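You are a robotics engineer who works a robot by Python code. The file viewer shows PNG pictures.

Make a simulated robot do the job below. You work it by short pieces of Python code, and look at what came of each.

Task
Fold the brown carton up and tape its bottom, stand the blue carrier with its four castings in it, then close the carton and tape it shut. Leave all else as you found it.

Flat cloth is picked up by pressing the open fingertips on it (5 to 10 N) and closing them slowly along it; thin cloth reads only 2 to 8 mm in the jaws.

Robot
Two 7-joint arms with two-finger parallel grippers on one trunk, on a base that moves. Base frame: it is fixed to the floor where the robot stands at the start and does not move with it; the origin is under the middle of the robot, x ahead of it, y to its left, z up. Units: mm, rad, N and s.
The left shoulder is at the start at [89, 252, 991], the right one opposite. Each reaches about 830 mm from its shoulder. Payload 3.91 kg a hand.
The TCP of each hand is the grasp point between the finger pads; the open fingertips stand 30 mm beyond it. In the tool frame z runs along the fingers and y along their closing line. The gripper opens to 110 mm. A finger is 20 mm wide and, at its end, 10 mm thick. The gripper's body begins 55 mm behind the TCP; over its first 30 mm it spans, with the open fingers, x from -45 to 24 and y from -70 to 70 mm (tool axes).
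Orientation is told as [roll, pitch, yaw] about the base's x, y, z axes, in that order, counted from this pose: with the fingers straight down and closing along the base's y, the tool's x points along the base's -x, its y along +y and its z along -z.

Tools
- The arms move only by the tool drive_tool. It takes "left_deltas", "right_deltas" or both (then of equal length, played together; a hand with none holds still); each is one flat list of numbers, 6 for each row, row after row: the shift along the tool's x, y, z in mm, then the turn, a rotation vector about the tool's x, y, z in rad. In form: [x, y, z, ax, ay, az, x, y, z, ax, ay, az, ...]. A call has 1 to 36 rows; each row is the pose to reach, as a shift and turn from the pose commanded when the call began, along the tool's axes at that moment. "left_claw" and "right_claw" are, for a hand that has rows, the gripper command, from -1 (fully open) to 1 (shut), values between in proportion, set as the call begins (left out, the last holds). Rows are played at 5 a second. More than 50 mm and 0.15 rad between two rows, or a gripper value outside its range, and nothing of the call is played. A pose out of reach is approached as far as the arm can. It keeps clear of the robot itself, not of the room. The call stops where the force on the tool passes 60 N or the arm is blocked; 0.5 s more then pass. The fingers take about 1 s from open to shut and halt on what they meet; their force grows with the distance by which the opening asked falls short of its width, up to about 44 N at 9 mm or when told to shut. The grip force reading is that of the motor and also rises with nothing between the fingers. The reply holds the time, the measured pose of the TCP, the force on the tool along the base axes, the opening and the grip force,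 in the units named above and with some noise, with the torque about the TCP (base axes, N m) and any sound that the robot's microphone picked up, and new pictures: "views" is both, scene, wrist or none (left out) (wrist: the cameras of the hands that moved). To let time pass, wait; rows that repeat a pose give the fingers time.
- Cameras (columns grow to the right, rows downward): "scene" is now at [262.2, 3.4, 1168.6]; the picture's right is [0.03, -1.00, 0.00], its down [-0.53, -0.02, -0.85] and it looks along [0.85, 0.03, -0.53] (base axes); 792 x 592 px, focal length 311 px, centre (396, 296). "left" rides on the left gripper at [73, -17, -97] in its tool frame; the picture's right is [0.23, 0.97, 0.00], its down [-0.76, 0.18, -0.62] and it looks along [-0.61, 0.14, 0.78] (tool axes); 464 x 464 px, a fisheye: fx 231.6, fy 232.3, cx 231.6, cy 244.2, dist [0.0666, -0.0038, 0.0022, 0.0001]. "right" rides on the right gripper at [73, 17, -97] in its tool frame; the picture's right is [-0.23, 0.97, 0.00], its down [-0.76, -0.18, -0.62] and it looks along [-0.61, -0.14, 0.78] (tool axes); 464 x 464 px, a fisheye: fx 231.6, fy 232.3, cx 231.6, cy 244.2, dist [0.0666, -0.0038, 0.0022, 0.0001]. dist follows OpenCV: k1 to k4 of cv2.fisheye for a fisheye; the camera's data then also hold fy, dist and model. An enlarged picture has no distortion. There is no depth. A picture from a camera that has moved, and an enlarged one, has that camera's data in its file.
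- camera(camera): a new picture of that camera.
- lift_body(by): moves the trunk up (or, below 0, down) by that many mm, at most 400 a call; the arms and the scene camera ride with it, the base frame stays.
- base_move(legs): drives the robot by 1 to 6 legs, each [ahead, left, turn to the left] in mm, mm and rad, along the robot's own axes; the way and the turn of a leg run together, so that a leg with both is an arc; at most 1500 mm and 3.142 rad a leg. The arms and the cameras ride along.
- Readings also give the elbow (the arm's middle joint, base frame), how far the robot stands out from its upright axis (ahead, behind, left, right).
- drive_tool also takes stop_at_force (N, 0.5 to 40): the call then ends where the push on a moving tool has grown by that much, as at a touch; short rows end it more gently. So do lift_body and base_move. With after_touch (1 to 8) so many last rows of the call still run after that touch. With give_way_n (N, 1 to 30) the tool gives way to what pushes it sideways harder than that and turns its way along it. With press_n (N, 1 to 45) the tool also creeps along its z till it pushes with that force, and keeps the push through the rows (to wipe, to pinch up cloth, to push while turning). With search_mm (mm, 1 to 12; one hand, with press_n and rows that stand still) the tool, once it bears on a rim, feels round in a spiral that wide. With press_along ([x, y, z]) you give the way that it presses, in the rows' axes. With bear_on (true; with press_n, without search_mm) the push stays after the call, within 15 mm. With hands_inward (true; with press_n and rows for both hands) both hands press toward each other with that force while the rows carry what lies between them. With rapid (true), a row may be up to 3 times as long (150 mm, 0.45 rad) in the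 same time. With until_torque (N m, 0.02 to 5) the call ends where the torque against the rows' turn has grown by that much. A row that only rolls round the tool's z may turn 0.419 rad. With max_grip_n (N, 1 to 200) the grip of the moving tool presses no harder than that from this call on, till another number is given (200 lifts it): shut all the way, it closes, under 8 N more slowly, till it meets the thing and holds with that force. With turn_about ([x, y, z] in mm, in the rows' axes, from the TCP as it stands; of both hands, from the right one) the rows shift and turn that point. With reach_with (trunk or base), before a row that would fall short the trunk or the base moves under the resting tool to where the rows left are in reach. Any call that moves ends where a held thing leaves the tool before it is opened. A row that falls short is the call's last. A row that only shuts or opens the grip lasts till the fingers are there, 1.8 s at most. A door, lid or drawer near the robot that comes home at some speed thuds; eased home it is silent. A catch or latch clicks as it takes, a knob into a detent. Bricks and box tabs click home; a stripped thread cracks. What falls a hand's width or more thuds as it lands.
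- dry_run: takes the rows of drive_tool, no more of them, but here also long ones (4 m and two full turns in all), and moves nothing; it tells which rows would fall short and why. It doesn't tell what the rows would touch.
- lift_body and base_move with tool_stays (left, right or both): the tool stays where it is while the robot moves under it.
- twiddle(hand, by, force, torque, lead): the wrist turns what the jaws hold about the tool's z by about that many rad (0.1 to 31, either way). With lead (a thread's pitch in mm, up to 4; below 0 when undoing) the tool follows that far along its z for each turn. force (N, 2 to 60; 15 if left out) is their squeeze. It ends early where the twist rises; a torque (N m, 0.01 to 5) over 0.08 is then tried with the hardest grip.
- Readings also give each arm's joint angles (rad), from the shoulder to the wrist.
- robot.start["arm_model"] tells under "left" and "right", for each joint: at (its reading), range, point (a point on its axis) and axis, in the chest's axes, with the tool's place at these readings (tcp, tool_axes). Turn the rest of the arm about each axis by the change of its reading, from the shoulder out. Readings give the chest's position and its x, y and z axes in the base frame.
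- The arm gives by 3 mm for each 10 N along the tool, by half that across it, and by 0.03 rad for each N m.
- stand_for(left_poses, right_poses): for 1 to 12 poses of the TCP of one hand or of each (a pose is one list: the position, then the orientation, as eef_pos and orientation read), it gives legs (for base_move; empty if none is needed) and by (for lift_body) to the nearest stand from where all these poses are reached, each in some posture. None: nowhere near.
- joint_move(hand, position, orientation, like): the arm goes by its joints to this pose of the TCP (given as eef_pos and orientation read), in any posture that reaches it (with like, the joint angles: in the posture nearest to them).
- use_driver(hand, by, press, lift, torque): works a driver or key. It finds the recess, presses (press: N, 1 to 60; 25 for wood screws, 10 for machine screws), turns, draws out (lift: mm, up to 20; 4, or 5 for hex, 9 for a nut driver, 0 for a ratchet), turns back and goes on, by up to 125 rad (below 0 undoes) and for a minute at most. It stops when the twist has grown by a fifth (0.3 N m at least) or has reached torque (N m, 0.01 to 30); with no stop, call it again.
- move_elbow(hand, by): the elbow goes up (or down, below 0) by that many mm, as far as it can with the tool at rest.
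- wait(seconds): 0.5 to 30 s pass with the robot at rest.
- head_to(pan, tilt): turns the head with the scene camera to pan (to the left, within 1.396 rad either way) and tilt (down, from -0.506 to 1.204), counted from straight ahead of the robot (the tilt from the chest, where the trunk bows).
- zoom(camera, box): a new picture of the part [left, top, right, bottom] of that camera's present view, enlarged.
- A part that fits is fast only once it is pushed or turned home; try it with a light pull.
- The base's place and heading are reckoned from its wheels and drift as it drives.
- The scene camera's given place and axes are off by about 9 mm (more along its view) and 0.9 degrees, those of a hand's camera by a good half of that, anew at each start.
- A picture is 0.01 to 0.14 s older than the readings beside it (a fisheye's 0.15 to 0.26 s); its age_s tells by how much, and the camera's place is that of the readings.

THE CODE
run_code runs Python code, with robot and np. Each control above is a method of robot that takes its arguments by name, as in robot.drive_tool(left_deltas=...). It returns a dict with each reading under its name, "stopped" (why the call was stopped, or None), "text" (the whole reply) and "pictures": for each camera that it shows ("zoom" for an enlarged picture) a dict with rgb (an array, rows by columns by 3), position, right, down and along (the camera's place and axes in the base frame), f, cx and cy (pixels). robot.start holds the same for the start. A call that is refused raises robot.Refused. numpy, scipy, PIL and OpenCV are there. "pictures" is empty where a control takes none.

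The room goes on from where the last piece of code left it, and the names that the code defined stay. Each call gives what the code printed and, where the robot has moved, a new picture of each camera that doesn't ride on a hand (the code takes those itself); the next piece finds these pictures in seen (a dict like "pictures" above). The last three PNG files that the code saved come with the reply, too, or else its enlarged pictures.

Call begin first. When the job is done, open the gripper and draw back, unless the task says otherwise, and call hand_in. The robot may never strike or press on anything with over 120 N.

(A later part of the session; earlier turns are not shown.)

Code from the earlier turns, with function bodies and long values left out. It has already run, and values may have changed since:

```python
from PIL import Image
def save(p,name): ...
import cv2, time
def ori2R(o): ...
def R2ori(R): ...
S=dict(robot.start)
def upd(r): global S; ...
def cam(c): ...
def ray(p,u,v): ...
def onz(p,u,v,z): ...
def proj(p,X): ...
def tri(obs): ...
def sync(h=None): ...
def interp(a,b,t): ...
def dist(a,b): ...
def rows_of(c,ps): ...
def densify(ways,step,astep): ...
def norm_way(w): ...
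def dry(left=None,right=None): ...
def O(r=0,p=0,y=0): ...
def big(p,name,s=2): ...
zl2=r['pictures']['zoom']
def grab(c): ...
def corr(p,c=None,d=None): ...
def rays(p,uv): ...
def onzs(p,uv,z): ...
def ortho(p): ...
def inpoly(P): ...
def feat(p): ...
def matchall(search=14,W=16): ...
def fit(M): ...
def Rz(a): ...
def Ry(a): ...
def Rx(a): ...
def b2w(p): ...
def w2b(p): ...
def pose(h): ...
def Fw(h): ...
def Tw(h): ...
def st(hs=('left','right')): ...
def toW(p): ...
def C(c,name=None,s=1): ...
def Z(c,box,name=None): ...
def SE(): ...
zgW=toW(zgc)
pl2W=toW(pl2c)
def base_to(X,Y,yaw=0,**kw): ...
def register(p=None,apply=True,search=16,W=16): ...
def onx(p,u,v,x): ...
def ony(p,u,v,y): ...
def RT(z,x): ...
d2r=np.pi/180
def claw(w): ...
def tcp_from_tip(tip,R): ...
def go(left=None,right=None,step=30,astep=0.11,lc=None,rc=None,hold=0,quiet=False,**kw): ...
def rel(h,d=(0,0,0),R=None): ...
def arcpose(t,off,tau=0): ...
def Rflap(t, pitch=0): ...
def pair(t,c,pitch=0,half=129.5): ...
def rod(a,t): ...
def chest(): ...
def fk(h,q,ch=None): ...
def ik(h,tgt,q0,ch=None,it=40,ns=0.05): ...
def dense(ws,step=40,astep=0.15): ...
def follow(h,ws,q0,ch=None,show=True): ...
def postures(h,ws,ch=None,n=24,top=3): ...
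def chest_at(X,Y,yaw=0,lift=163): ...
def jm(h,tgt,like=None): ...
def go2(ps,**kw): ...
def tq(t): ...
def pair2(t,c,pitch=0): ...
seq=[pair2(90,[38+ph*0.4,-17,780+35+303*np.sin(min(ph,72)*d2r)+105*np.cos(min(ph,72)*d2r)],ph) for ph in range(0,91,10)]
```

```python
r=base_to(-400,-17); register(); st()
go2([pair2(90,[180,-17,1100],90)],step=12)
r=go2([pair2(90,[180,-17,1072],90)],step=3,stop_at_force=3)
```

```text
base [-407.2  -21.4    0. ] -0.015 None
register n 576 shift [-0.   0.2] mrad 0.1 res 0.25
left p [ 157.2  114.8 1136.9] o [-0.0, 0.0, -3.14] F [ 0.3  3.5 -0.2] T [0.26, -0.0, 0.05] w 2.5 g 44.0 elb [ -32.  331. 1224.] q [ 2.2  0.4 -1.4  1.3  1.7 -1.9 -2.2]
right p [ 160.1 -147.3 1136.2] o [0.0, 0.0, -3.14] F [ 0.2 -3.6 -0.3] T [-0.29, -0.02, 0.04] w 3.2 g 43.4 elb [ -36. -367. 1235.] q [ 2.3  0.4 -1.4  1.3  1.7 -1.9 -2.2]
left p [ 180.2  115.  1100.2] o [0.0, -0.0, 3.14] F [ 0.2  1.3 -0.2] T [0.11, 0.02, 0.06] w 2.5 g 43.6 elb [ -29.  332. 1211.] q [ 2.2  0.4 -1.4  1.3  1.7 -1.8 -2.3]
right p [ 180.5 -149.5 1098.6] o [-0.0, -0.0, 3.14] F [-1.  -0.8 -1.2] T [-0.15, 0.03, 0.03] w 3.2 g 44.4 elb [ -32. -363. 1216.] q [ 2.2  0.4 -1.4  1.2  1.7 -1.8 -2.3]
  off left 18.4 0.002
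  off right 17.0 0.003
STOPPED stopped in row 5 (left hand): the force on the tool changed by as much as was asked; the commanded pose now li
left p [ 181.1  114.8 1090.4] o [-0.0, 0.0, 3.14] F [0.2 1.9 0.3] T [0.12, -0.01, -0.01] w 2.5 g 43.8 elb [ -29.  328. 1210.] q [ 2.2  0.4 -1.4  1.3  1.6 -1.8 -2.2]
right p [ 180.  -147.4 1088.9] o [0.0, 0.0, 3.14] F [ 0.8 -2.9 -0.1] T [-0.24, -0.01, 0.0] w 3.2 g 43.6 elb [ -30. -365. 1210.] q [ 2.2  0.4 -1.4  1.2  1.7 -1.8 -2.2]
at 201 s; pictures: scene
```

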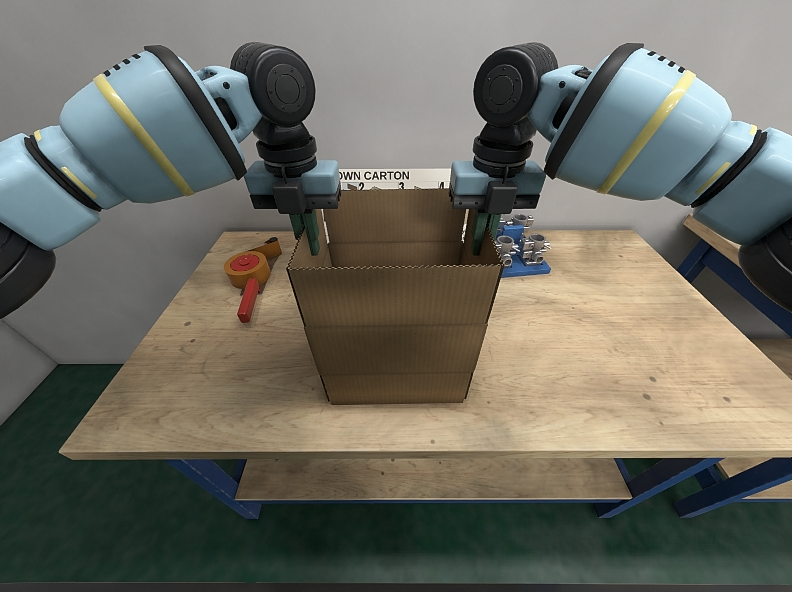

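```python
go(left=rel('left'),right=rel('right'),lc=claw(40),rc=claw(40),hold=4,quiet=True)
go(left=rel('left',[0,0,80]),right=rel('right',[0,0,80]),step=15,quiet=True)
r=upd(robot.lift_body(by=95)); upd(robot.wait(seconds=0.5)); sync(); print(S['chest position'],S['chest axes'],S['trunk travel left (down, up)'],S['robot x, y, heading']); print(chest())
go(left=rel('left',[-60,170,-40]),right=rel('right',[-60,-170,-40]))
upd(robot.head_to(pan=0,tilt=0.85))
sc=C('scene')
```

```text
[49.7, -228.5, 1261.6] [[0.9756, 0.1832, -0.1211], [-0.1845, 0.9828, 0.0], [0.119, 0.0224, 0.9926]] [-514.0, 0.0] [64.9, -228.2, 0.178]
(array([-421.8,  -18.9, 1261.6]), array([[ 1. ,  0. ,  0.1],
       [-0. ,  1. , -0. ],
       [-0.1,  0. ,  1. ]]))
  off left 3.9 0.005
left p [ 119.   284.9 1211.3] o [0.0, 0.0, 3.14] F [0.3 0.4 0. ] T [0.03, -0.02, 0.01] w 39.6 g 0.0 elb [-138.  432. 1315.] q [ 1.9  0.7 -1.4  1.3  1.7 -1.8 -2.5]
right p [ 121.  -319.3 1208. ] o [-0.01, -0.0, 3.14] F [-1.2 -0.4 -0.2] T [0.01, -0.01, 0.01] w 39.9 g 0.0 elb [-136. -468. 1308.] q [ 1.8  0.7 -1.4  1.3  1.6 -1.9 -2.5]
at 210 s; pictures: scene
```

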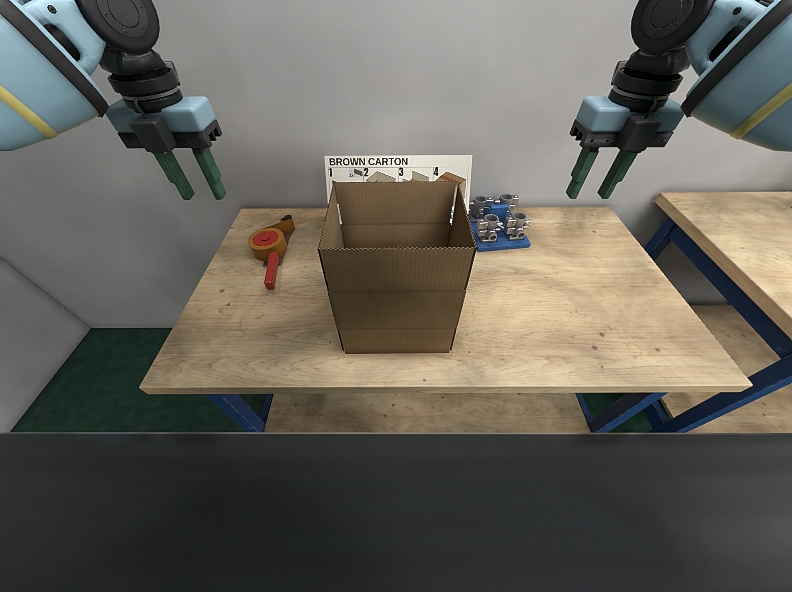

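```python
def chest_at(X,Y,yaw=0,lift=264):
    x=np.interp(lift,[0,163,264],[73.5,41.7,-15]); pt=np.interp(lift,[0,163,264],[0.632,0.435,0.121]); z=np.interp(lift,[0,163,264],[1002.5,1159.8,1261.6])
    return np.array([X,Y,0])+Rz(yaw)@np.array([x,0,z]),Rz(yaw)@Ry(pt)
register()
z1=Z('scene',[275,175,520,358],'a.png'); zg2=Z('scene',[215,205,335,295],'b.png'); zc2=Z('scene',[445,175,565,265],'c.png')
```

```text
register n 637 shift [-0.1  0.2] mrad 0.0 res 0.33
at 210 s; pictures: a.png, b.png, c.png
```

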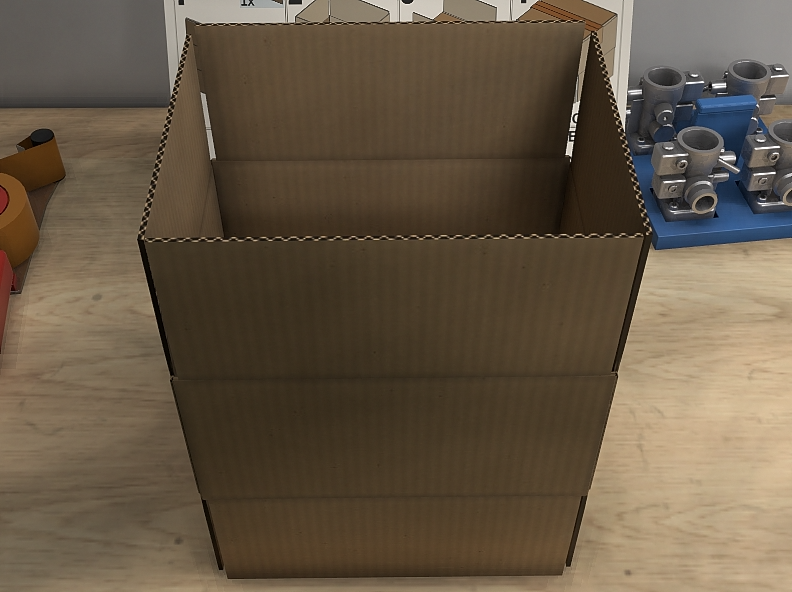

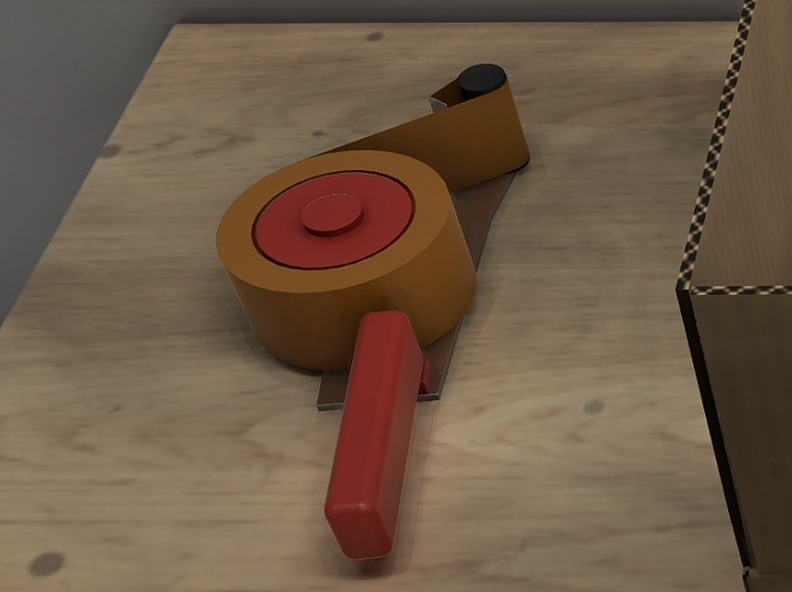

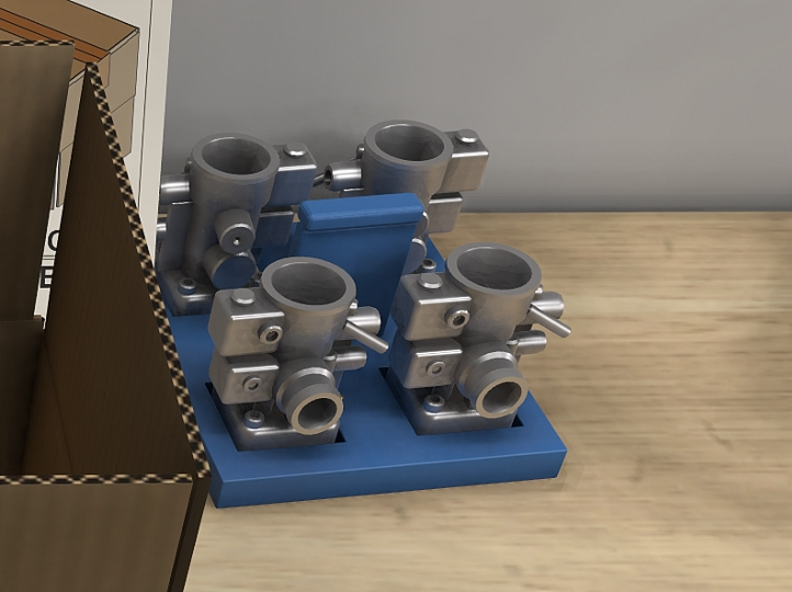

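```python
print(zg2['rgb'].shape,zc2['rgb'].shape,z1['rgb'].shape)
a=onz(z1,227,578,780); b=onz(z1,563,575,780); print('near flap bottom',a,b)
xa,xb=a[0],b[0]
for n,(u,v,x) in dict(lowcrL=(201,496,xa),lowcrR=(588,495,xb),upcrL=(171,377,xa),upcrR=(618,374,xb),topL=(147,241,xa),topR=(643,238,xb)).items(): print(n,onx(z1,u,v,x))
for n,(u,v,z) in dict(farL=(186,21,1112),farR=(584,24,1112),Lnear=(142,235,1109),Lfar=(191,36,1109),Rnear=(649,232,1109),Rfar=(593,34,1109),farcrL=(213,159,1007),farcrR=(570,159,1007)).items(): print(n,onz(z1,u,v,z))
print('gun')
print('hub',tri([(zgW,338,197),(pl2W,581/2,261/2),(zg2,332,212)]))
print('roller',tri([(zgW,483,84),(pl2W,440/2,376/2),(zg2,482,77)]))
print('blade',tri([(zgW,429,102),(zg2,429,97),(toW(corr(zl2,'left')),233,318)]))
print('bladeroot',tri([(zgW,449,107),(zg2,448,103),(toW(corr(zl2,'left')),198,294)]))
print('plate',tri([(zgW,319,403),(pl2W,656/2,33/2),(zg2,317,406)]),tri([(zgW,461,381),(pl2W,501/2,10/2),(zg2,440,396)]))
print('hend top',tri([(zgW,386,474),(zg2,352,508)]),'hend bot',tri([(zgW,403,545),(zg2,368,558)]),'hin top',tri([(zgW,405,285),(zg2,384,313),(pl2W,537/2,95/2)]))
print('roll edge',onz(zg2,217,240,831),onz(zg2,451,200,831),onz(zg2,310,293,831),onz(zg2,355,151,831),'roller edge',onz(zg2,458,82,831.6),onz(zg2,506,73,831.6))
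print('carrier',onz(zc2,217,508,780),onz(zc2,557,476,780),onx(zc2,222,482,onz(zc2,217,508,780)[0]))
```

```text
(592, 792, 3) (592, 792, 3) (592, 792, 3)
near flap bottom [ 72.1 109.4 780. ] [  72.7 -145.3  780. ]
lowcrL [ 72.1 113.3 887.5]
lowcrR [  72.7 -149.3  884.7]
upcrL [  72.1  113.2 1008.2]
upcrR [  72.7 -149.3 1007.5]
topL [  72.1  107.9 1111.9]
topR [  72.7 -144.9 1111.1]
farL [ 290.6  116.1 1112. ]
farR [ 283.5 -142.3 1112. ]
Lnear [  80.2  112.2 1109. ]
Lfar [ 277.2  111.7 1109. ]
Rnear [  79.9 -149.6 1109. ]
Rfar [ 276.3 -147.6 1109. ]
farcrL [ 286.2  112.5 1007. ]
farcrR [ 283.3 -146.9 1007. ]
gun
hub (array([457.2, 391.6, 836.2]), [0.4, 0.4, 0.2])
roller (array([572.4, 347. , 832. ]), [0.4, 0.3, 0.3])
blade (array([542.1, 364.3, 841.1]), [2.8, 0.1, 3.0])
bladeroot (array([538.7, 354.7, 839.2]), [2.9, 0.4, 2.6])
plate (array([381.8, 395.9, 781.2]), [0.4, 0.5, 0.2]) (array([390.8, 340.7, 779.2]), [0.6, 0.4, 0.5])
hend top (array([277.7, 340.2, 820.9]), [1.0, 1.0]) hend bot (array([275.6, 341.2, 790.8]), [0.1, 0.1]) hin top (array([403.4, 357.8, 820.7]), [1.3, 0.9, 0.9])
roll edge [443.1 443.7 831. ] [472.2 339.8 831. ] [404.3 389.  831. ] [511.5 396.5 831. ] roller edge [568.2 358.4 831.6] [575.9 335.5 831.6]
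carrier [ 444.  -281.7  780. ] [ 466.4 -455.4  780. ] [ 444.  -280.9  796.6]
at 210 s; pictures: none, as the robot has not moved
```

```python
GA=8.8*d2r; RG0=Rz(GA); PG0=np.array([572.4,347.0,807.])
def g0(p): return RG0.T@(np.array(p)-PG0)
for n,(p,u,v,z) in dict(blade=(zg2,429,97,831),blade2=(zgW,429,102,831),blade3=(toW(corr(zl2,'left')),233,318,831),root=(zg2,448,103,831),kink=(zg2,494,212,781),pl0=(zg2,516,172,781),back=(zg2,440,396,781),hL=(zg2,326,508,819),hR=(zg2,379,505,819),hiL=(zg2,362,318,819),hiR=(zg2,408,317,819),blk=(zg2,431,391,783)).items(): print(n,g0(onz(p,u,v,z)))
def grip_in_gun(al,camup,u=-205,v=37,w=9):
    z=np.array([np.cos(al*d2r),0,-np.sin(al*d2r)]); x=np.array([np.sin(al*d2r),0,np.cos(al*d2r)])*(1 if camup else -1)
    return np.array([u,v,w],float),RT(z,x)
def gunR(eps,gam=0):
    d=np.array([-np.sin(gam*d2r),np.cos(gam*d2r),0]); zz=np.array([0,0,1.]); e=eps*d2r
    u=-(np.cos(e)*d+np.sin(e)*zz); v=-np.sin(e)*d+np.cos(e)*zz
    return np.stack([u,v,np.cross(u,v)],1)
def tool_for(P,RG,G): return (np.array(P,float)+RG@G[0],RG@G[1])
def segd(a,b,c,d):
    t=np.linspace(0,1,15)[:,None]; A=a+(b-a)*t; B=c+(d-c)*t
    return np.linalg.norm(A[:,None]-B[None],axis=2).min()
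def caps(h,q,ch):
    p,R,pts,_=fk(h,q,ch); s=-17 if h=='left' else 17
    T=lambda x,y,z:p+R@np.array([x,y,z])
    return dict(up=(pts[1],pts[3],70),fore=(pts[3],pts[5]+(pts[3]-pts[5])*0.25,68),wr=(pts[5],T(0,0,-110),50),body=(T(-10,-45,-80),T(-10,45,-80),38),cam=(T(73,s,-97),T(85,s,-115),25),fing=(T(0,0,-50),T(0,0,25),25))
def clear(A,B): return min((round(segd(a[0],a[1],b[0],b[1])-a[2]-b[2]),n,m) for n,a in A.items() for m,b in B.items())
ZT=1010
path=[([178,-200,ZT-50],92),([178,-161,ZT-50],92),([178,-161,ZT],90),([178,-125,ZT+12],85),([178,0,ZT+12],55),([178,113,ZT+12],30),([178,125,ZT-55],20),([178,125,ZT-55],60)]
for camup in (False,True):
  for bY in (-110,):
    G=grip_in_gun(50,camup); ch=chest_at(-380,bY)
    print('camup',camup,bY); res=postures('left',[tool_for(P,gunR(e),G) for P,e in path],ch,top=2,n=30)
```

```text
blade [-12.3  25.8  24. ]
blade2 [-10.   25.6  24. ]
blade3 [-7.5 18.8 24. ]
root [-19.2  15.8  24. ]
kink [-45.8   4.1 -26. ]
pl0 [-13.4  -5.2 -26. ]
back [-183.3   20.6  -26. ]
hL [-289.4   49.1   12. ]
hR [-291.3   27.    12. ]
hiL [-166.7   46.8   12. ]
hiR [-169.5   25.8   12. ]
blk [-181.4   24.4  -24. ]
camup False -110
left worst 0.3 margin 0.21 jump 0.54
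   q [ 1.8 -0.2 -1.7  1.2 -2.3  1.4  1.5] err 0 0.0 elb [ -58.   49. 1305.]
   q [ 1.9 -0.1 -1.8  1.4 -2.2  1.4  1.6] err 0 0.0 elb [ -52.   87. 1326.]
   q [ 2.  -0.  -1.8  1.4 -2.1  1.3  1.5] err 0 0.0 elb [ -61.   98. 1364.]
   q [ 2.1  0.1 -1.7  1.6 -2.1  1.3  1.6] err 0 0.0 elb [ -62.  162. 1375.]
   q [ 1.7  1.  -1.5  2.  -2.1  0.9  1.5] err 0 0.0 elb [-163.  400. 1273.]
   q [ 1.3  1.3 -1.2  1.7 -1.   0.4  0.4] err 0 0.0 elb [-274.  459. 1228.]
   q [ 0.8  1.2 -0.9  1.5 -0.4  0.5 -0.3] err 0 0.0 elb [-276.  448. 1169.]
   q [ 1.6  1.2 -1.5  1.9 -2.   0.7  1.2] err 0 0.0 elb [-225.  440. 1249.]
left worst 0.3 margin 0.15 jump 0.48
   q [ 1.7 -0.2 -1.5  1.2  0.7 -1.5 -1.7] err 0 0.0 elb [ -54.   50. 1275.]
   q [ 1.8 -0.1 -1.6  1.4  0.8 -1.5 -1.7] err 0 0.0 elb [ -46.   91. 1283.]
   q [ 1.9 -0.  -1.6  1.4  0.9 -1.5 -1.7] err 0 0.0 elb [ -50.  102. 1323.]
   q [ 1.9  0.2 -1.6  1.6  0.9 -1.4 -1.6] err 0 0.0 elb [ -51.  166. 1335.]
   q [ 1.7  1.  -1.4  2.   1.  -0.9 -1.7] err 0 0.0 elb [-161.  399. 1259.]
   q [ 1.1  1.3 -1.   1.7  2.1 -0.4 -2.7] err 0 0.0 elb [-275.  458. 1215.]
   q [ 0.4  0.8  0.   1.5  1.8 -0.9 -2.8] err 0 0.0 elb [-276.  374. 1040.]
   q [ 0.9  1.  -0.6  1.9  1.  -1.  -2.2] err 0 0.0 elb [-217.  411. 1140.]
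camup True -110
left worst 0.4 margin 0.21 jump 0.36
   q [ 1.7 -0.2 -1.5  1.2  0.7 -1.5  1.4] err 0 0.0 elb [ -54.   50. 1267.]
   q [ 1.7 -0.1 -1.5  1.4  0.7 -1.5  1.4] err 0 0.0 elb [ -45.   91. 1272.]
   q [ 1.8 -0.  -1.5  1.4  0.8 -1.5  1.4] err 0 0.0 elb [ -47.  101. 1310.]
   q [ 1.9  0.2 -1.5  1.6  0.9 -1.5  1.5] err 0 0.0 elb [ -48.  166. 1321.]
   q [ 1.6  1.  -1.3  2.   1.  -1.   1.4] err 0 0.0 elb [-159.  396. 1242.]
   q [ 1.1  1.3 -1.   1.7  2.1 -0.4  0.5] err 0 0.0 elb [-275.  457. 1214.]
   q [ 0.5  1.  -0.3  1.5  2.2 -0.6  0.1] err 0 0.0 elb [-285.  421. 1099.]
   q [ 1.   1.1 -0.7  1.9  1.  -1.   1. ] err 0 0.0 elb [-220.  423. 1166.]
left worst 0.3 margin 0.17 jump 0.37
   q [ 2.  -0.2 -1.9  1.2  1.1 -1.3  1.6] err 0 0.0 elb [ -70.   39. 1349.]
   q [ 2.  -0.1 -1.8  1.4  1.  -1.3  1.6] err 0 0.0 elb [ -56.   85. 1338.]
   q [ 2.  -0.  -1.7  1.4  1.  -1.4  1.5] err 0 0.0 elb [ -55.  101. 1344.]
   q [ 1.9  0.2 -1.6  1.6  1.  -1.4  1.5] err 0 0.0 elb [ -52.  166. 1341.]
   q [ 1.6  1.  -1.3  2.   1.  -0.9  1.5] err 0 0.0 elb [-160.  397. 1248.]
   q [ 1.1  1.3 -1.   1.7  2.1 -0.4  0.5] err 0 0.0 elb [-275.  458. 1216.]
   q [ 0.5  1.  -0.3  1.5  2.1 -0.6  0.1] err 0 0.0 elb [-285.  420. 1097.]
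   q [ 1.   1.1 -0.7  1.9  1.  -1.   1. ] err 0 0.0 elb [-220.  423. 1165.]
at 210 s; pictures: none, as the robot has not moved
```

```python
G=grip_in_gun(50,False)
PS=np.array([350,300,807.]); RS=Rz(-0.25)
full=[tool_for(PS,RS,G),tool_for(PS+[0,0,130],RS,G),tool_for([230,150,1120],gunR(35),G),tool_for([178,0,1090],gunR(60),G),tool_for([178,-200,1060],gunR(90),G)]+[tool_for(P,gunR(e),G) for P,e in path]
ch=chest_at(-380,-100)
res=postures('left',full,ch,top=3,n=40)
```

```text
left worst 0.3 margin 0.17 jump 0.46
   q [ 0.5  0.5  0.2  1.1  0.8 -1.  -0.7] err 0 0.0 elb [-243.  304.  992.]
   q [ 0.5  0.6  0.1  1.4  0.8 -1.3 -0.4] err 0 0.0 elb [-250.  347. 1019.]
   q [ 1.1  0.9 -0.4  1.5  1.5 -1.1 -2.5] err 0 0.0 elb [-183.  411. 1170.]
   q [ 1.6  0.8 -1.   1.9  1.  -1.3 -1.8] err 0 0.0 elb [-116.  362. 1240.]
   q [ 2.  -0.2 -1.6  1.1  1.  -1.4 -1.8] err 0 0.0 elb [ -72.   55. 1360.]
   q [ 1.8 -0.2 -1.7  1.2  0.9 -1.4 -1.7] err 0 0.0 elb [ -61.   48. 1303.]
   q [ 1.8 -0.1 -1.7  1.3  0.9 -1.4 -1.6] err 0 0.0 elb [ -50.   90. 1306.]
   q [ 1.9 -0.1 -1.6  1.4  0.9 -1.4 -1.7] err 0 0.0 elb [ -53.  101. 1334.]
   q [ 1.9  0.1 -1.6  1.6  1.  -1.4 -1.6] err 0 0.0 elb [ -52.  166. 1342.]
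   q [ 1.7  0.9 -1.4  2.   1.  -0.9 -1.6] err 0 0.0 elb [-155.  404. 1260.]
   q [ 1.2  1.3 -1.1  1.7  2.  -0.4 -2.6] err 0 0.0 elb [-272.  467. 1217.]
   q [ 0.4  0.8  0.   1.5  1.8 -0.9 -2.8] err 0 0.0 elb [-277.  383. 1039.]
   q [ 0.9  1.  -0.6  1.9  1.  -1.  -2.2] err 0 0.0 elb [-212.  418. 1140.]
left worst 0.3 margin 0.17 jump 0.46
   q [ 0.6  0.8 -0.5  1.1  1.2 -0.7 -0.4] err 0 0.0 elb [-250.  385. 1055.]
   q [ 0.6  1.  -0.5  1.4  1.2 -0.9 -0.2] err 0 0.0 elb [-266.  429. 1107.]
   q [ 1.2  1.  -0.5  1.5  1.6 -1.  -2.5] err 0 0.0 elb [-192.  421. 1185.]
   q [ 1.6  0.8 -1.   1.9  1.  -1.3 -1.8] err 0 0.0 elb [-118.  365. 1247.]
   q [ 2.  -0.2 -1.6  1.1  1.  -1.4 -1.8] err 0 0.0 elb [ -72.   55. 1361.]
   q [ 1.8 -0.2 -1.7  1.2  0.9 -1.4 -1.7] err 0 0.0 elb [ -61.   48. 1303.]
   q [ 1.8 -0.1 -1.7  1.3  0.9 -1.4 -1.6] err 0 0.0 elb [ -50.   90. 1306.]
   q [ 1.9 -0.1 -1.6  1.4  0.9 -1.4 -1.7] err 0 0.0 elb [ -53.  101. 1334.]
   q [ 1.9  0.1 -1.6  1.6  1.  -1.4 -1.6] err 0 0.0 elb [ -52.  166. 1342.]
   q [ 1.7  0.9 -1.4  2.   1.  -0.9 -1.6] err 0 0.0 elb [-155.  404. 1260.]
   q [ 1.2  1.3 -1.1  1.7  2.  -0.4 -2.6] err 0 0.0 elb [-272.  467. 1217.]
   q [ 0.4  0.8  0.   1.5  1.8 -0.9 -2.8] err 0 0.0 elb [-277.  383. 1039.]
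   q [ 0.9  1.  -0.6  1.9  1.  -1.  -2.2] err 0 0.0 elb [-212.  418. 1140.]
left worst 0.3 margin 0.17 jump 0.46
   q [ 0.8  1.  -1.   1.1  1.5 -0.5 -0.4] err 0 0.0 elb [-234.  410. 1100.]
   q [ 0.9  1.2 -1.   1.4  1.4 -0.7 -0.1] err 0 0.0 elb [-257.  448. 1159.]
   q [ 1.3  1.  -0.7  1.5  1.7 -0.9 -2.5] err 0 0.0 elb [-200.  431. 1203.]
   q [ 1.6  0.8 -1.1  1.9  1.1 -1.2 -1.8] err 0 0.0 elb [-121.  369. 1257.]
   q [ 2.  -0.2 -1.6  1.1  1.  -1.4 -1.8] err 0 0.0 elb [ -72.   55. 1361.]
   q [ 1.8 -0.2 -1.7  1.2  0.9 -1.4 -1.7] err 0 0.0 elb [ -61.   48. 1303.]
   q [ 1.8 -0.1 -1.7  1.3  0.9 -1.4 -1.6] err 0 0.0 elb [ -50.   90. 1306.]
   q [ 1.9 -0.1 -1.6  1.4  0.9 -1.4 -1.7] err 0 0.0 elb [ -53.  101. 1334.]
   q [ 1.9  0.1 -1.6  1.6  1.  -1.4 -1.6] err 0 0.0 elb [ -52.  166. 1342.]
   q [ 1.7  0.9 -1.4  2.   1.  -0.9 -1.6] err 0 0.0 elb [-155.  404. 1260.]
   q [ 1.2  1.3 -1.1  1.7  2.  -0.4 -2.6] err 0 0.0 elb [-272.  467. 1217.]
   q [ 0.4  0.8  0.   1.5  1.8 -0.9 -2.8] err 0 0.0 elb [-277.  383. 1039.]
   q [ 0.9  1.  -0.6  1.9  1.  -1.  -2.2] err 0 0.0 elb [-212.  418. 1140.]
at 210 s; pictures: none, as the robot has not moved
```

```python
CX,CY=178.3,-18.
def shortpose(s,phi,zh,cx,cy,r=78,tilt=25,gap=0):
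    a=np.array([0,-s*np.sin(phi*d2r),np.cos(phi*d2r)]); n=np.array([0,s*np.cos(phi*d2r),np.sin(phi*d2r)])
    R=RT([0,-s*np.sin(tilt*d2r),-np.cos(tilt*d2r)],[1,0,0])
    sup=10*abs(n@R[:,1])+10*abs(n@R[:,2])-1.5
    c=np.array([cx,cy+s*128,zh])+r*a+(3+sup+gap)*n
    return (c-20*R[:,2],R)
def sp(phi,**k): return shortpose(1,phi,1005,CX,CY,**k),shortpose(-1,phi,1005,CX,CY,**k)
a,b=sp(0,gap=25)
seq=[((a[0]+[0,30,60],a[1]),(b[0]+[0,-30,60],b[1])),(a,b)]+[sp(p) for p in range(0,121,10)]
dry(left=[s[0] for s in seq],right=[s[1] for s in seq])
go2(seq[:2],lc=1,rc=1)
go2(seq[2:9],step=6)
```

```text
every row is in reach
left p [ 180.5  159.7 1099.8] o [0.43, -0.01, 3.14] F [ 0.5 -0.5  0.1] T [-0.02, -0.01, -0.02] w 0.1 g 34.0 elb [ -97.  370. 1240.] q [ 1.6  0.5 -1.3  1.1  1.8 -1.5 -2.6]
right p [ 178.7 -194.2 1101.7] o [-0.43, -0.0, 3.14] F [ 0.4 -0.3  0.4] T [0.05, 0.0, 0.0] w 0.0 g 34.5 elb [ -97. -405. 1234.] q [ 1.6  0.5 -1.3  1.1  1.8 -1.5 -2.6]
left p [ 179.2   58.  1075.2] o [0.44, 0.01, -3.14] F [0.8 4.7 1.3] T [0.06, -0.01, 0.02] w 0.1 g 33.7 elb [ -77.  309. 1229.] q [ 1.6  0.3 -1.4  1.   1.7 -1.4 -2.5]
right p [ 177.1  -92.8 1075.1] o [-0.43, -0.0, 3.14] F [-1.3 -3.4  0.4] T [-0.07, 0.01, 0.01] w 0.0 g 34.0 elb [ -83. -341. 1226.] q [ 1.6  0.3 -1.4  1.   1.7 -1.4 -2.5]
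at 219 s; pictures: scene
```

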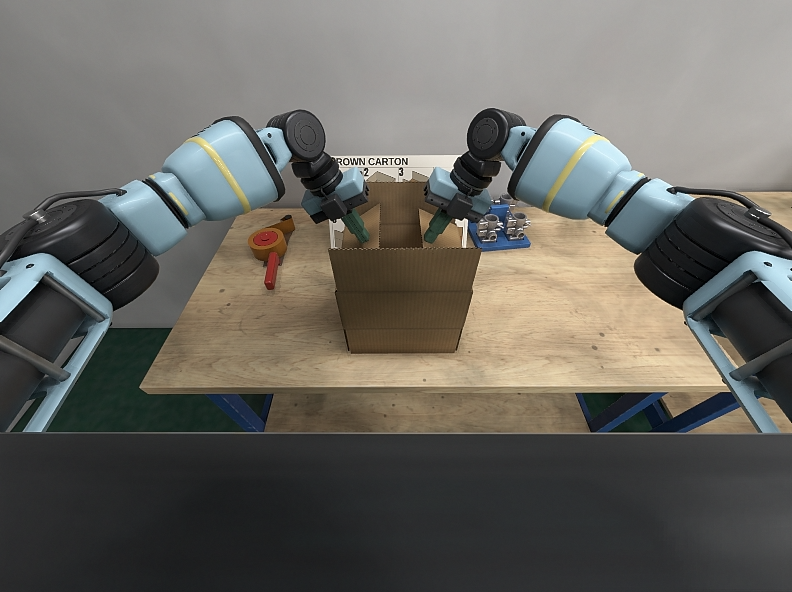

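```python
z1=Z('scene',[275,175,520,358],'a.png'); C('left','b.png',2)
```

```text
at 219 s; pictures: a.png, b.png
```

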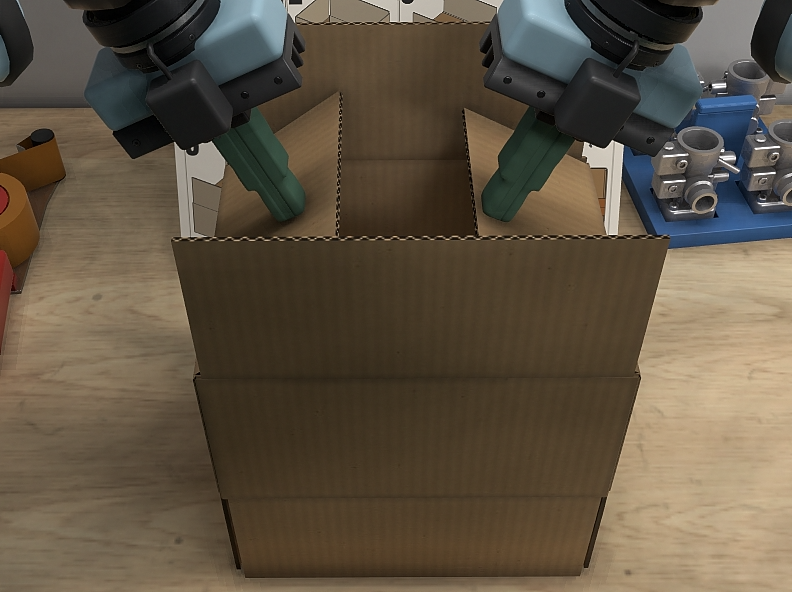

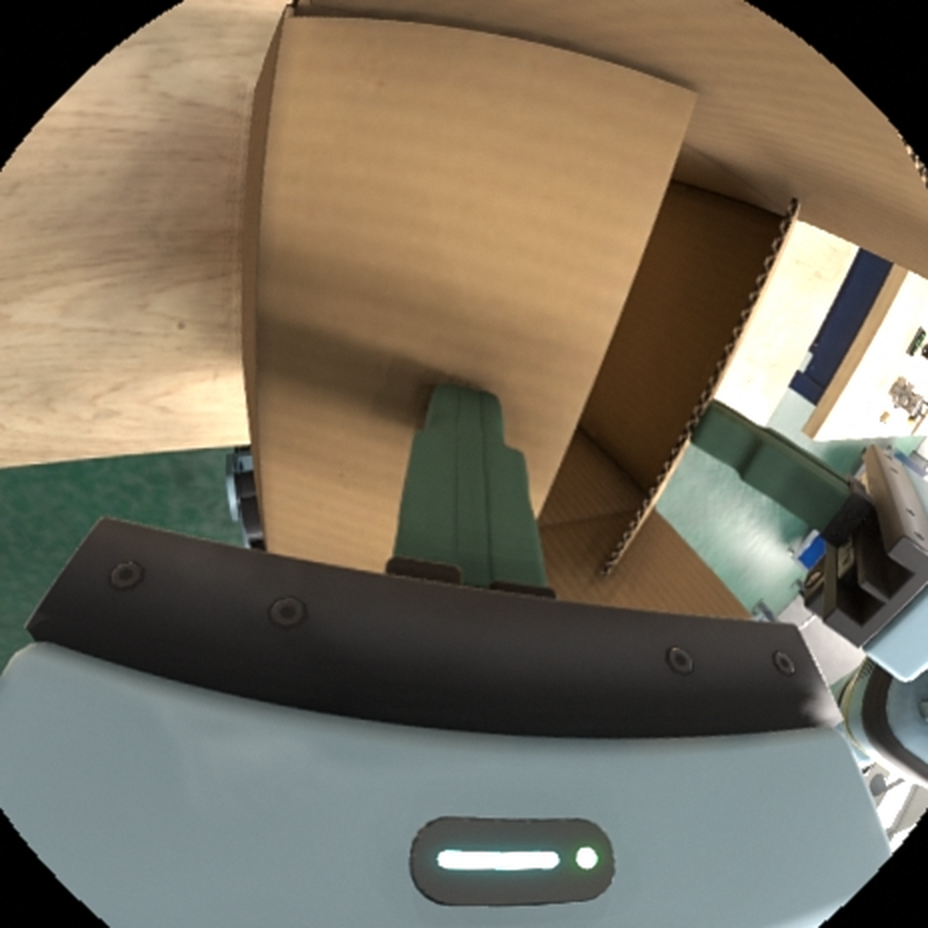

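```python
CY=-25; go2([sp(70)],step=6,quiet=True)
CY=-29; go2([sp(80),sp(90)],step=6)
go2([sp(100),sp(110),sp(122)],step=6,hold=3); C('left','b.png',2)
go2([sp(110),sp(100),sp(90),sp(85,gap=10),sp(85,gap=40)],step=8)
z1=Z('scene',[275,175,520,358],'a.png'); C('left','c.png',2)
```

```text
left p [ 180.1   29.7 1041.4] o [0.44, 0.01, -3.14] F [-0.1  2.6  3.7] T [0.12, 0.01, 0.03] w 0.1 g 34.1 elb [ -74.  287. 1210.] q [ 1.5  0.3 -1.4  1.   1.7 -1.3 -2.5]
right p [ 176.6  -87.3 1040.3] o [-0.43, 0.0, 3.14] F [-0.1 -2.9  3.3] T [-0.04, 0.02, -0.01] w 0.0 g 33.7 elb [ -79. -336. 1210.] q [ 1.5  0.3 -1.4  1.   1.7 -1.3 -2.5]
left p [ 178.    32.  1000.7] o [0.44, 0.0, 3.14] F [-0.2  1.7  3.1] T [0.05, 0.02, -0.03] w 0.1 g 34.1 elb [ -77.  284. 1192.] q [ 1.5  0.3 -1.4  0.9  1.7 -1.2 -2.5]
right p [176.3 -92.3 998.9] o [-0.44, 0.0, 3.14] F [ 0.8 -1.5  2.6] T [-0.0, -0.01, 0.0] w 0.0 g 34.3 elb [ -84. -338. 1187.] q [ 1.4  0.3 -1.4  1.   1.7 -1.3 -2.5]
left p [ 178.3   34.3 1084.6] o [0.44, 0.0, 3.14] F [ 0.5  0.3 -0.3] T [0.01, -0.0, 0.02] w 0.1 g 34.3 elb [ -72.  293. 1231.] q [ 1.6  0.3 -1.4  1.   1.7 -1.4 -2.4]
right p [ 178.2  -92.4 1084.7] o [-0.44, -0.0, 3.14] F [-0.4  0.1 -0.1] T [0.01, -0.01, -0.01] w 0.0 g 33.9 elb [ -77. -340. 1230.] q [ 1.6  0.3 -1.3  1.   1.7 -1.4 -2.5]
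at 230 s; pictures: scene, b.png, a.png, c.png
```

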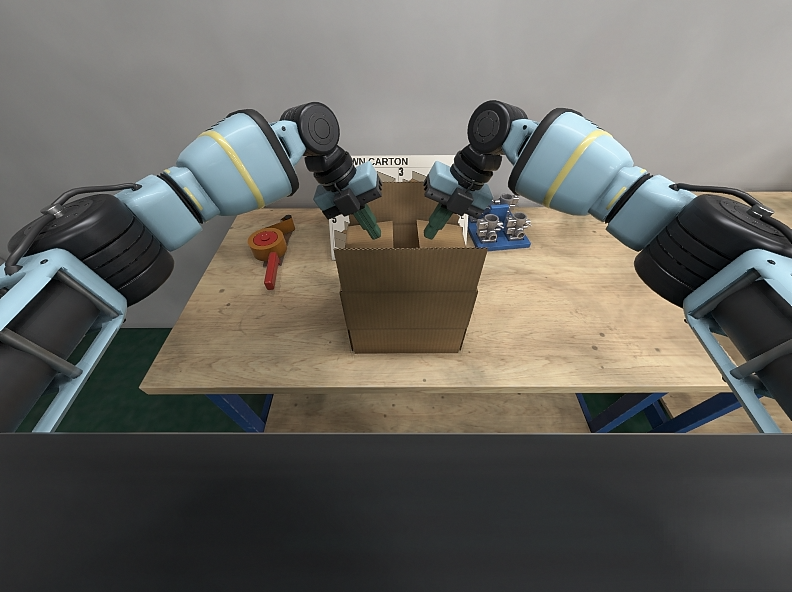

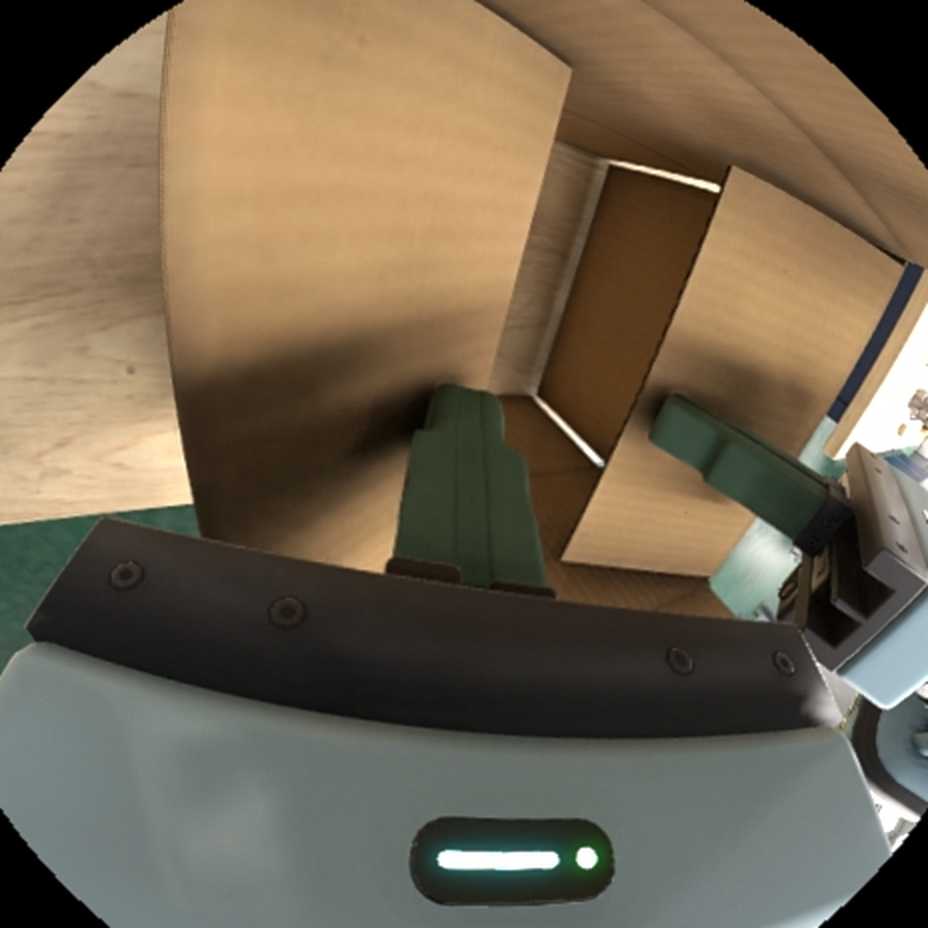

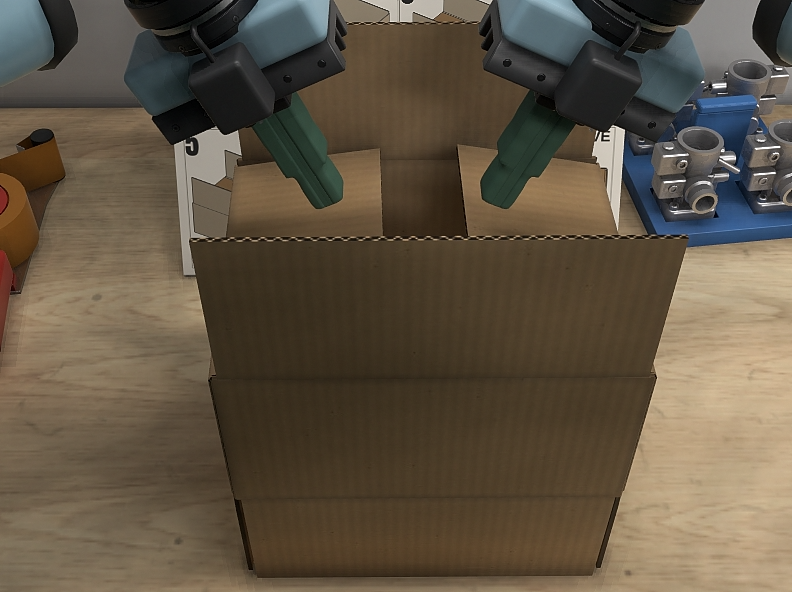

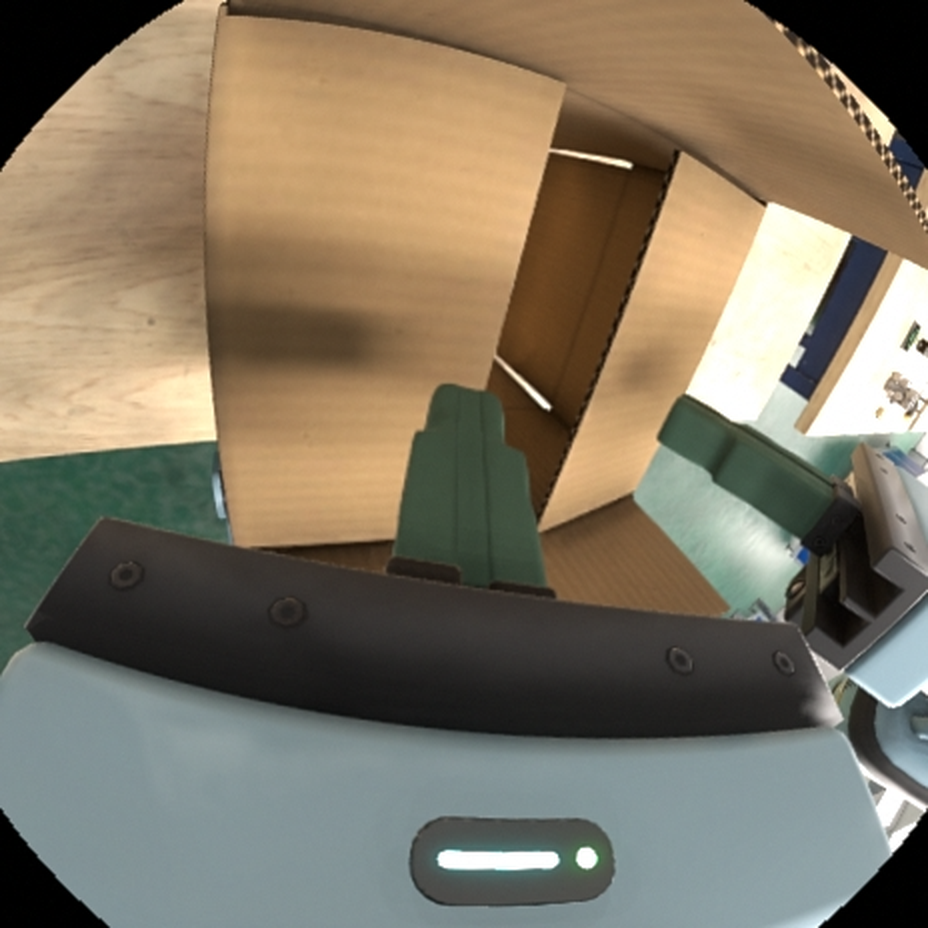

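```python
a=onz(z1,209,377,1008); b=onz(z1,656,376,1008); print(a,b); CY=(a[1]+b[1])/2
go2([sp(85,gap=10),sp(90),sp(100),sp(110),sp(120),sp(133,r=80)],step=6,hold=3)
go2([sp(120),sp(110),sp(100),sp(90),sp(85,gap=10),sp(85,gap=40)],step=8,quiet=True)
a,b=sp(85,gap=40)
go2([((a[0]+[0,60,70],a[1]),(b[0]+[0,-60,70],b[1])),((a[0]+[-30,260,70],a[1]),(b[0]+[-30,-260,70],b[1]))])
z1=Z('scene',[275,175,520,358],'a.png')
```

```text
[  72.2   90.9 1008. ] [  70.7 -171.  1008. ]
left p [178.2  27.4 981.1] o [0.44, 0.0, 3.14] F [-1.2  0.5  4.1] T [-0.02, 0.04, -0.04] w 0.1 g 34.7 elb [ -79.  275. 1187.] q [ 1.4  0.2 -1.4  0.9  1.7 -1.2 -2.5]
right p [ 177.9 -108.5  981. ] o [-0.44, 0.0, 3.14] F [-0.1  0.1  3.9] T [0.06, -0.03, -0.02] w 0.0 g 33.7 elb [ -88. -343. 1180.] q [ 1.4  0.3 -1.4  0.9  1.7 -1.3 -2.6]
left p [ 147.3  281.7 1154.9] o [0.44, 0.0, 3.14] F [-0.8 -0.4  0.2] T [-0.02, 0.01, 0.02] w 0.1 g 33.7 elb [-143.  445. 1259.] q [ 1.6  0.8 -1.3  1.2  1.8 -1.6 -2.7]
right p [ 146.1 -365.1 1154.7] o [-0.44, -0.0, 3.14] F [-0.8  0.2  1. ] T [-0.01, 0.01, 0.02] w 0.0 g 34.1 elb [-149. -488. 1260.] q [ 1.7  0.8 -1.3  1.1  1.8 -1.7 -2.8]
at 243 s; pictures: scene, a.png
```

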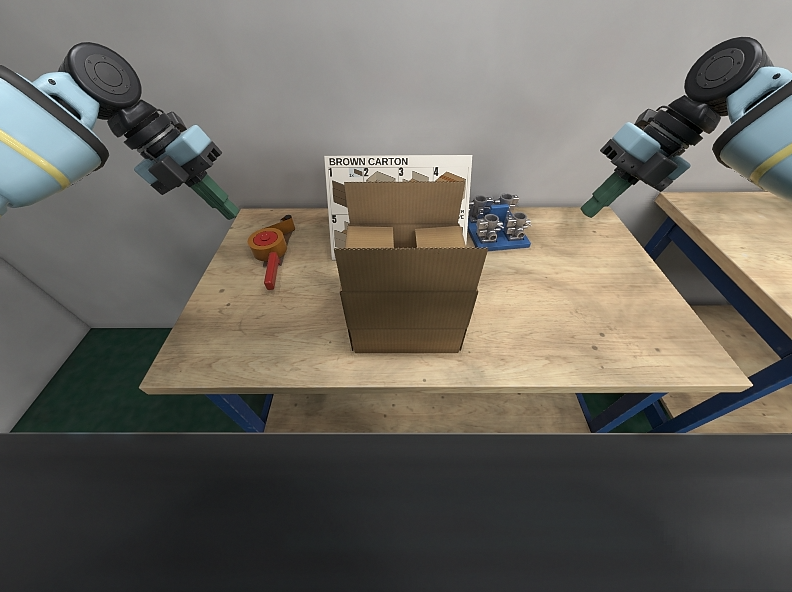

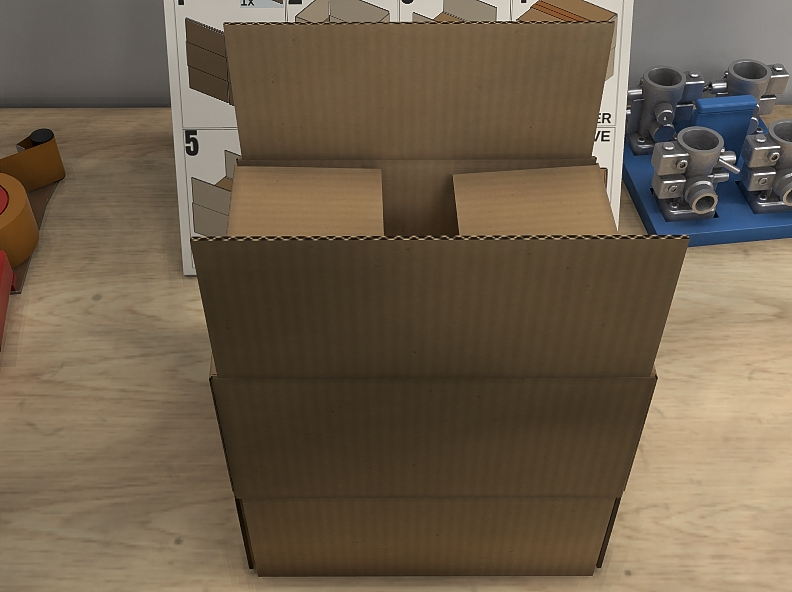

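```python
Tg=tool_for(PG0,RG0,G); print(Tg[0],np.round(R2ori(Tg[1]),2).tolist())
pre=(np.array([120,330,1150.]),Tg[1])
q,d,an,_=ik('left',pre,[1.0,0.9,-0.5,1.6,1.2,-1.1,-0.3]); print(q,d,an)
jm('left',pre,q)
r=upd(robot.lift_body(by=-160)); upd(robot.wait(seconds=0.5)); sync()
base_to(-370,30); upd(robot.head_to(pan=0.3,tilt=0.8)); register(); st()
above=(Tg[0]-70*Tg[1][:,2]+[0,0,10],Tg[1])
dry(left=[above,Tg])
go(left=above,lc=claw(50),hold=2)
pl=C('left','a.png',2)
```

```text
[364.2 352.2 816. ] [0.0, -0.7, 0.15]
[ 1.   0.9 -0.6  2.   0.8 -1.6  0.8] 0.12073166567127255 0.0006023157454228814
left p [ 120.9  329.7 1150.3] o [-0.0, -0.69, 0.16] F [0.7 0.6 0. ] T [-0.01, -0.01, 0.0] w 0.1 g 34.2 elb [-215.  496. 1174.] q [ 1.2  1.  -0.8  1.9  0.9 -1.6  0.9]
base [-369.9   29.4    0. ] 0.007 None
register n 307 shift [-0.4  0.4] mrad 0.4 res 0.15
left p [153.5 389.  988.7] o [0.0, -0.7, 0.16] F [-0.5  0.6 -0.1] T [0.01, 0.02, 0.02] w 0.1 g 33.9 elb [-146.  553.  959.] q [ 1.3  1.  -0.4  2.2  0.8 -1.8  0.8]
right p [ 188.6 -304.5  995.9] o [-0.43, -0.01, -3.13] F [-0.3  0.7  0.2] T [0.0, -0.04, 0.01] w 0.0 g 33.8 elb [ -67. -452. 1010.] q [ 1.6  0.8 -0.6  1.5  1.6 -2.  -2.6]
every row is in reach
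left p [318.9 344.1 881.7] o [0.0, -0.7, 0.15] F [ 0.3 -0.1  0. ] T [0.02, 0.02, -0.02] w 50.5 g 0.1 elb [-63. 454. 921.] q [ 1.4  0.6 -0.6  1.6  0.5 -1.4  0.6]
at 257 s; pictures: scene, a.png
```

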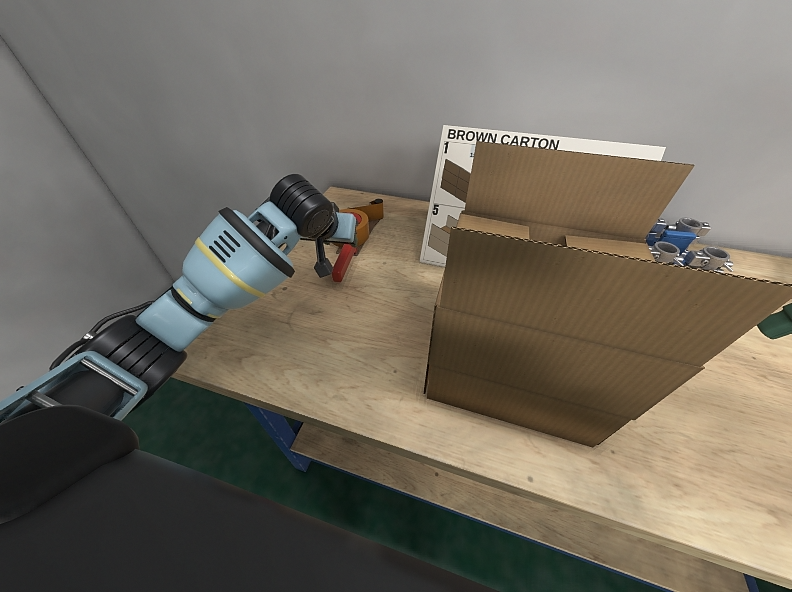

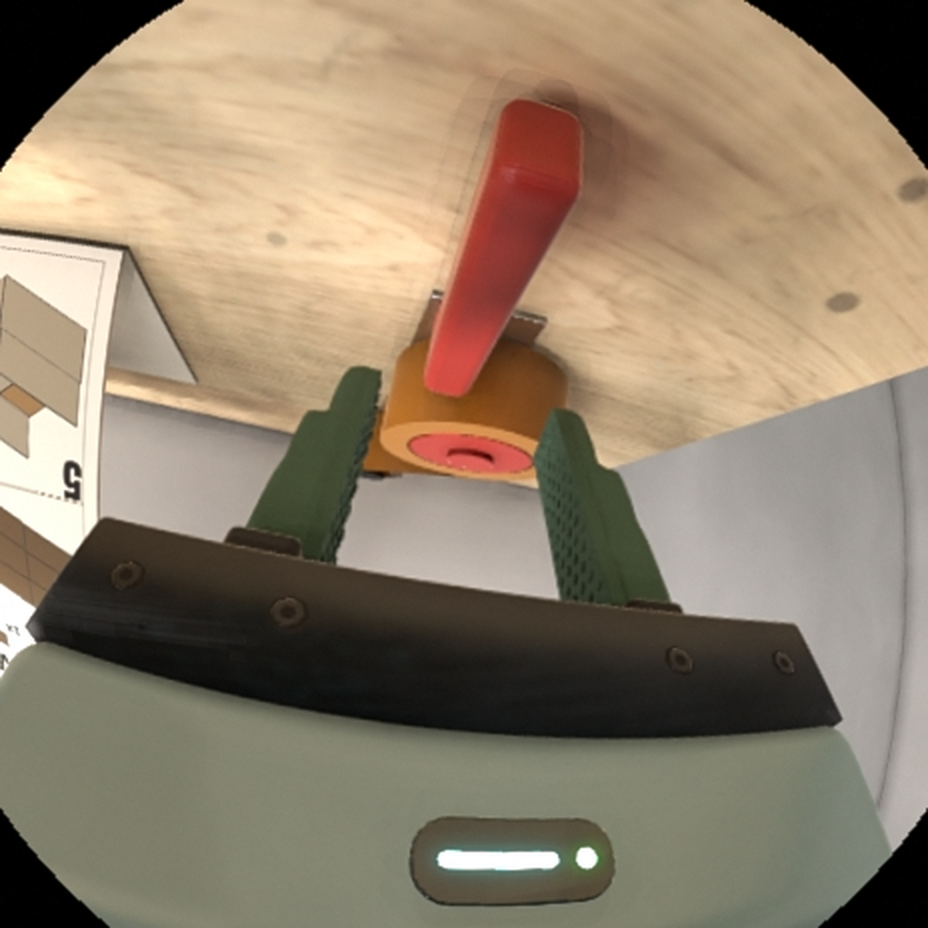

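```python
def overlay(p,polys,name,s=2,col=(0,255,0)):
    im=cv2.resize(p['rgb'],None,fx=s,fy=s,interpolation=cv2.INTER_CUBIC)
    for P in polys:
        P=np.array(P,float); Q=np.vstack([np.linspace(a,b,8) for a,b in zip(P[:-1],P[1:])]) if len(P)>1 else P
        uv=(proj(p,Q)+0.5)*s-0.5
        cv2.polylines(im,[np.round(uv*8).astype(np.int32)],False,col,1,cv2.LINE_AA,3)
    Image.fromarray(im).save(name)
def circ(c,r,w,n=24): t=np.linspace(0,2*np.pi,n); return np.stack([c[0]+r*np.cos(t),c[1]+r*np.sin(t),np.full(n,w)],1)
GUN=[circ((0,0),12,24.5),circ((-107,61.6),54,24),circ((-107,61.6),13,29),[[-165,26,14],[-294,26,14],[-294,48,14],[-165,48,14],[-165,26,14]],[[-294,26,14],[-294,26,-16],[-294,48,-16],[-294,48,14]],[[-19,16,24],[-11,25.6,24],[-11,25.6,-24]]]
def gunpolys(P,R): return [np.array(g,float)@R.T+P for g in GUN]
overlay(pl,gunpolys(PG0,RG0),'a.png')
go(left=(Tg[0]+[0,0,25]-10*Tg[1][:,2],Tg[1]),step=8,quiet=True)
go(left=Tg,step=4,stop_at_force=6)
pl=C('left'); overlay(pl,gunpolys(PG0,RG0),'b.png')
```

```text
left p [363.8 354.7 815.5] o [0.0, -0.69, 0.15] F [-0.3  1.1  0. ] T [-0.01, -0.01, -0.01] w 50.5 g 0.1 elb [-50. 424. 917.] q [ 1.4  0.5 -0.7  1.2  0.5 -1.2  0.5]
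at 261 s; pictures: scene, a.png, b.png
```

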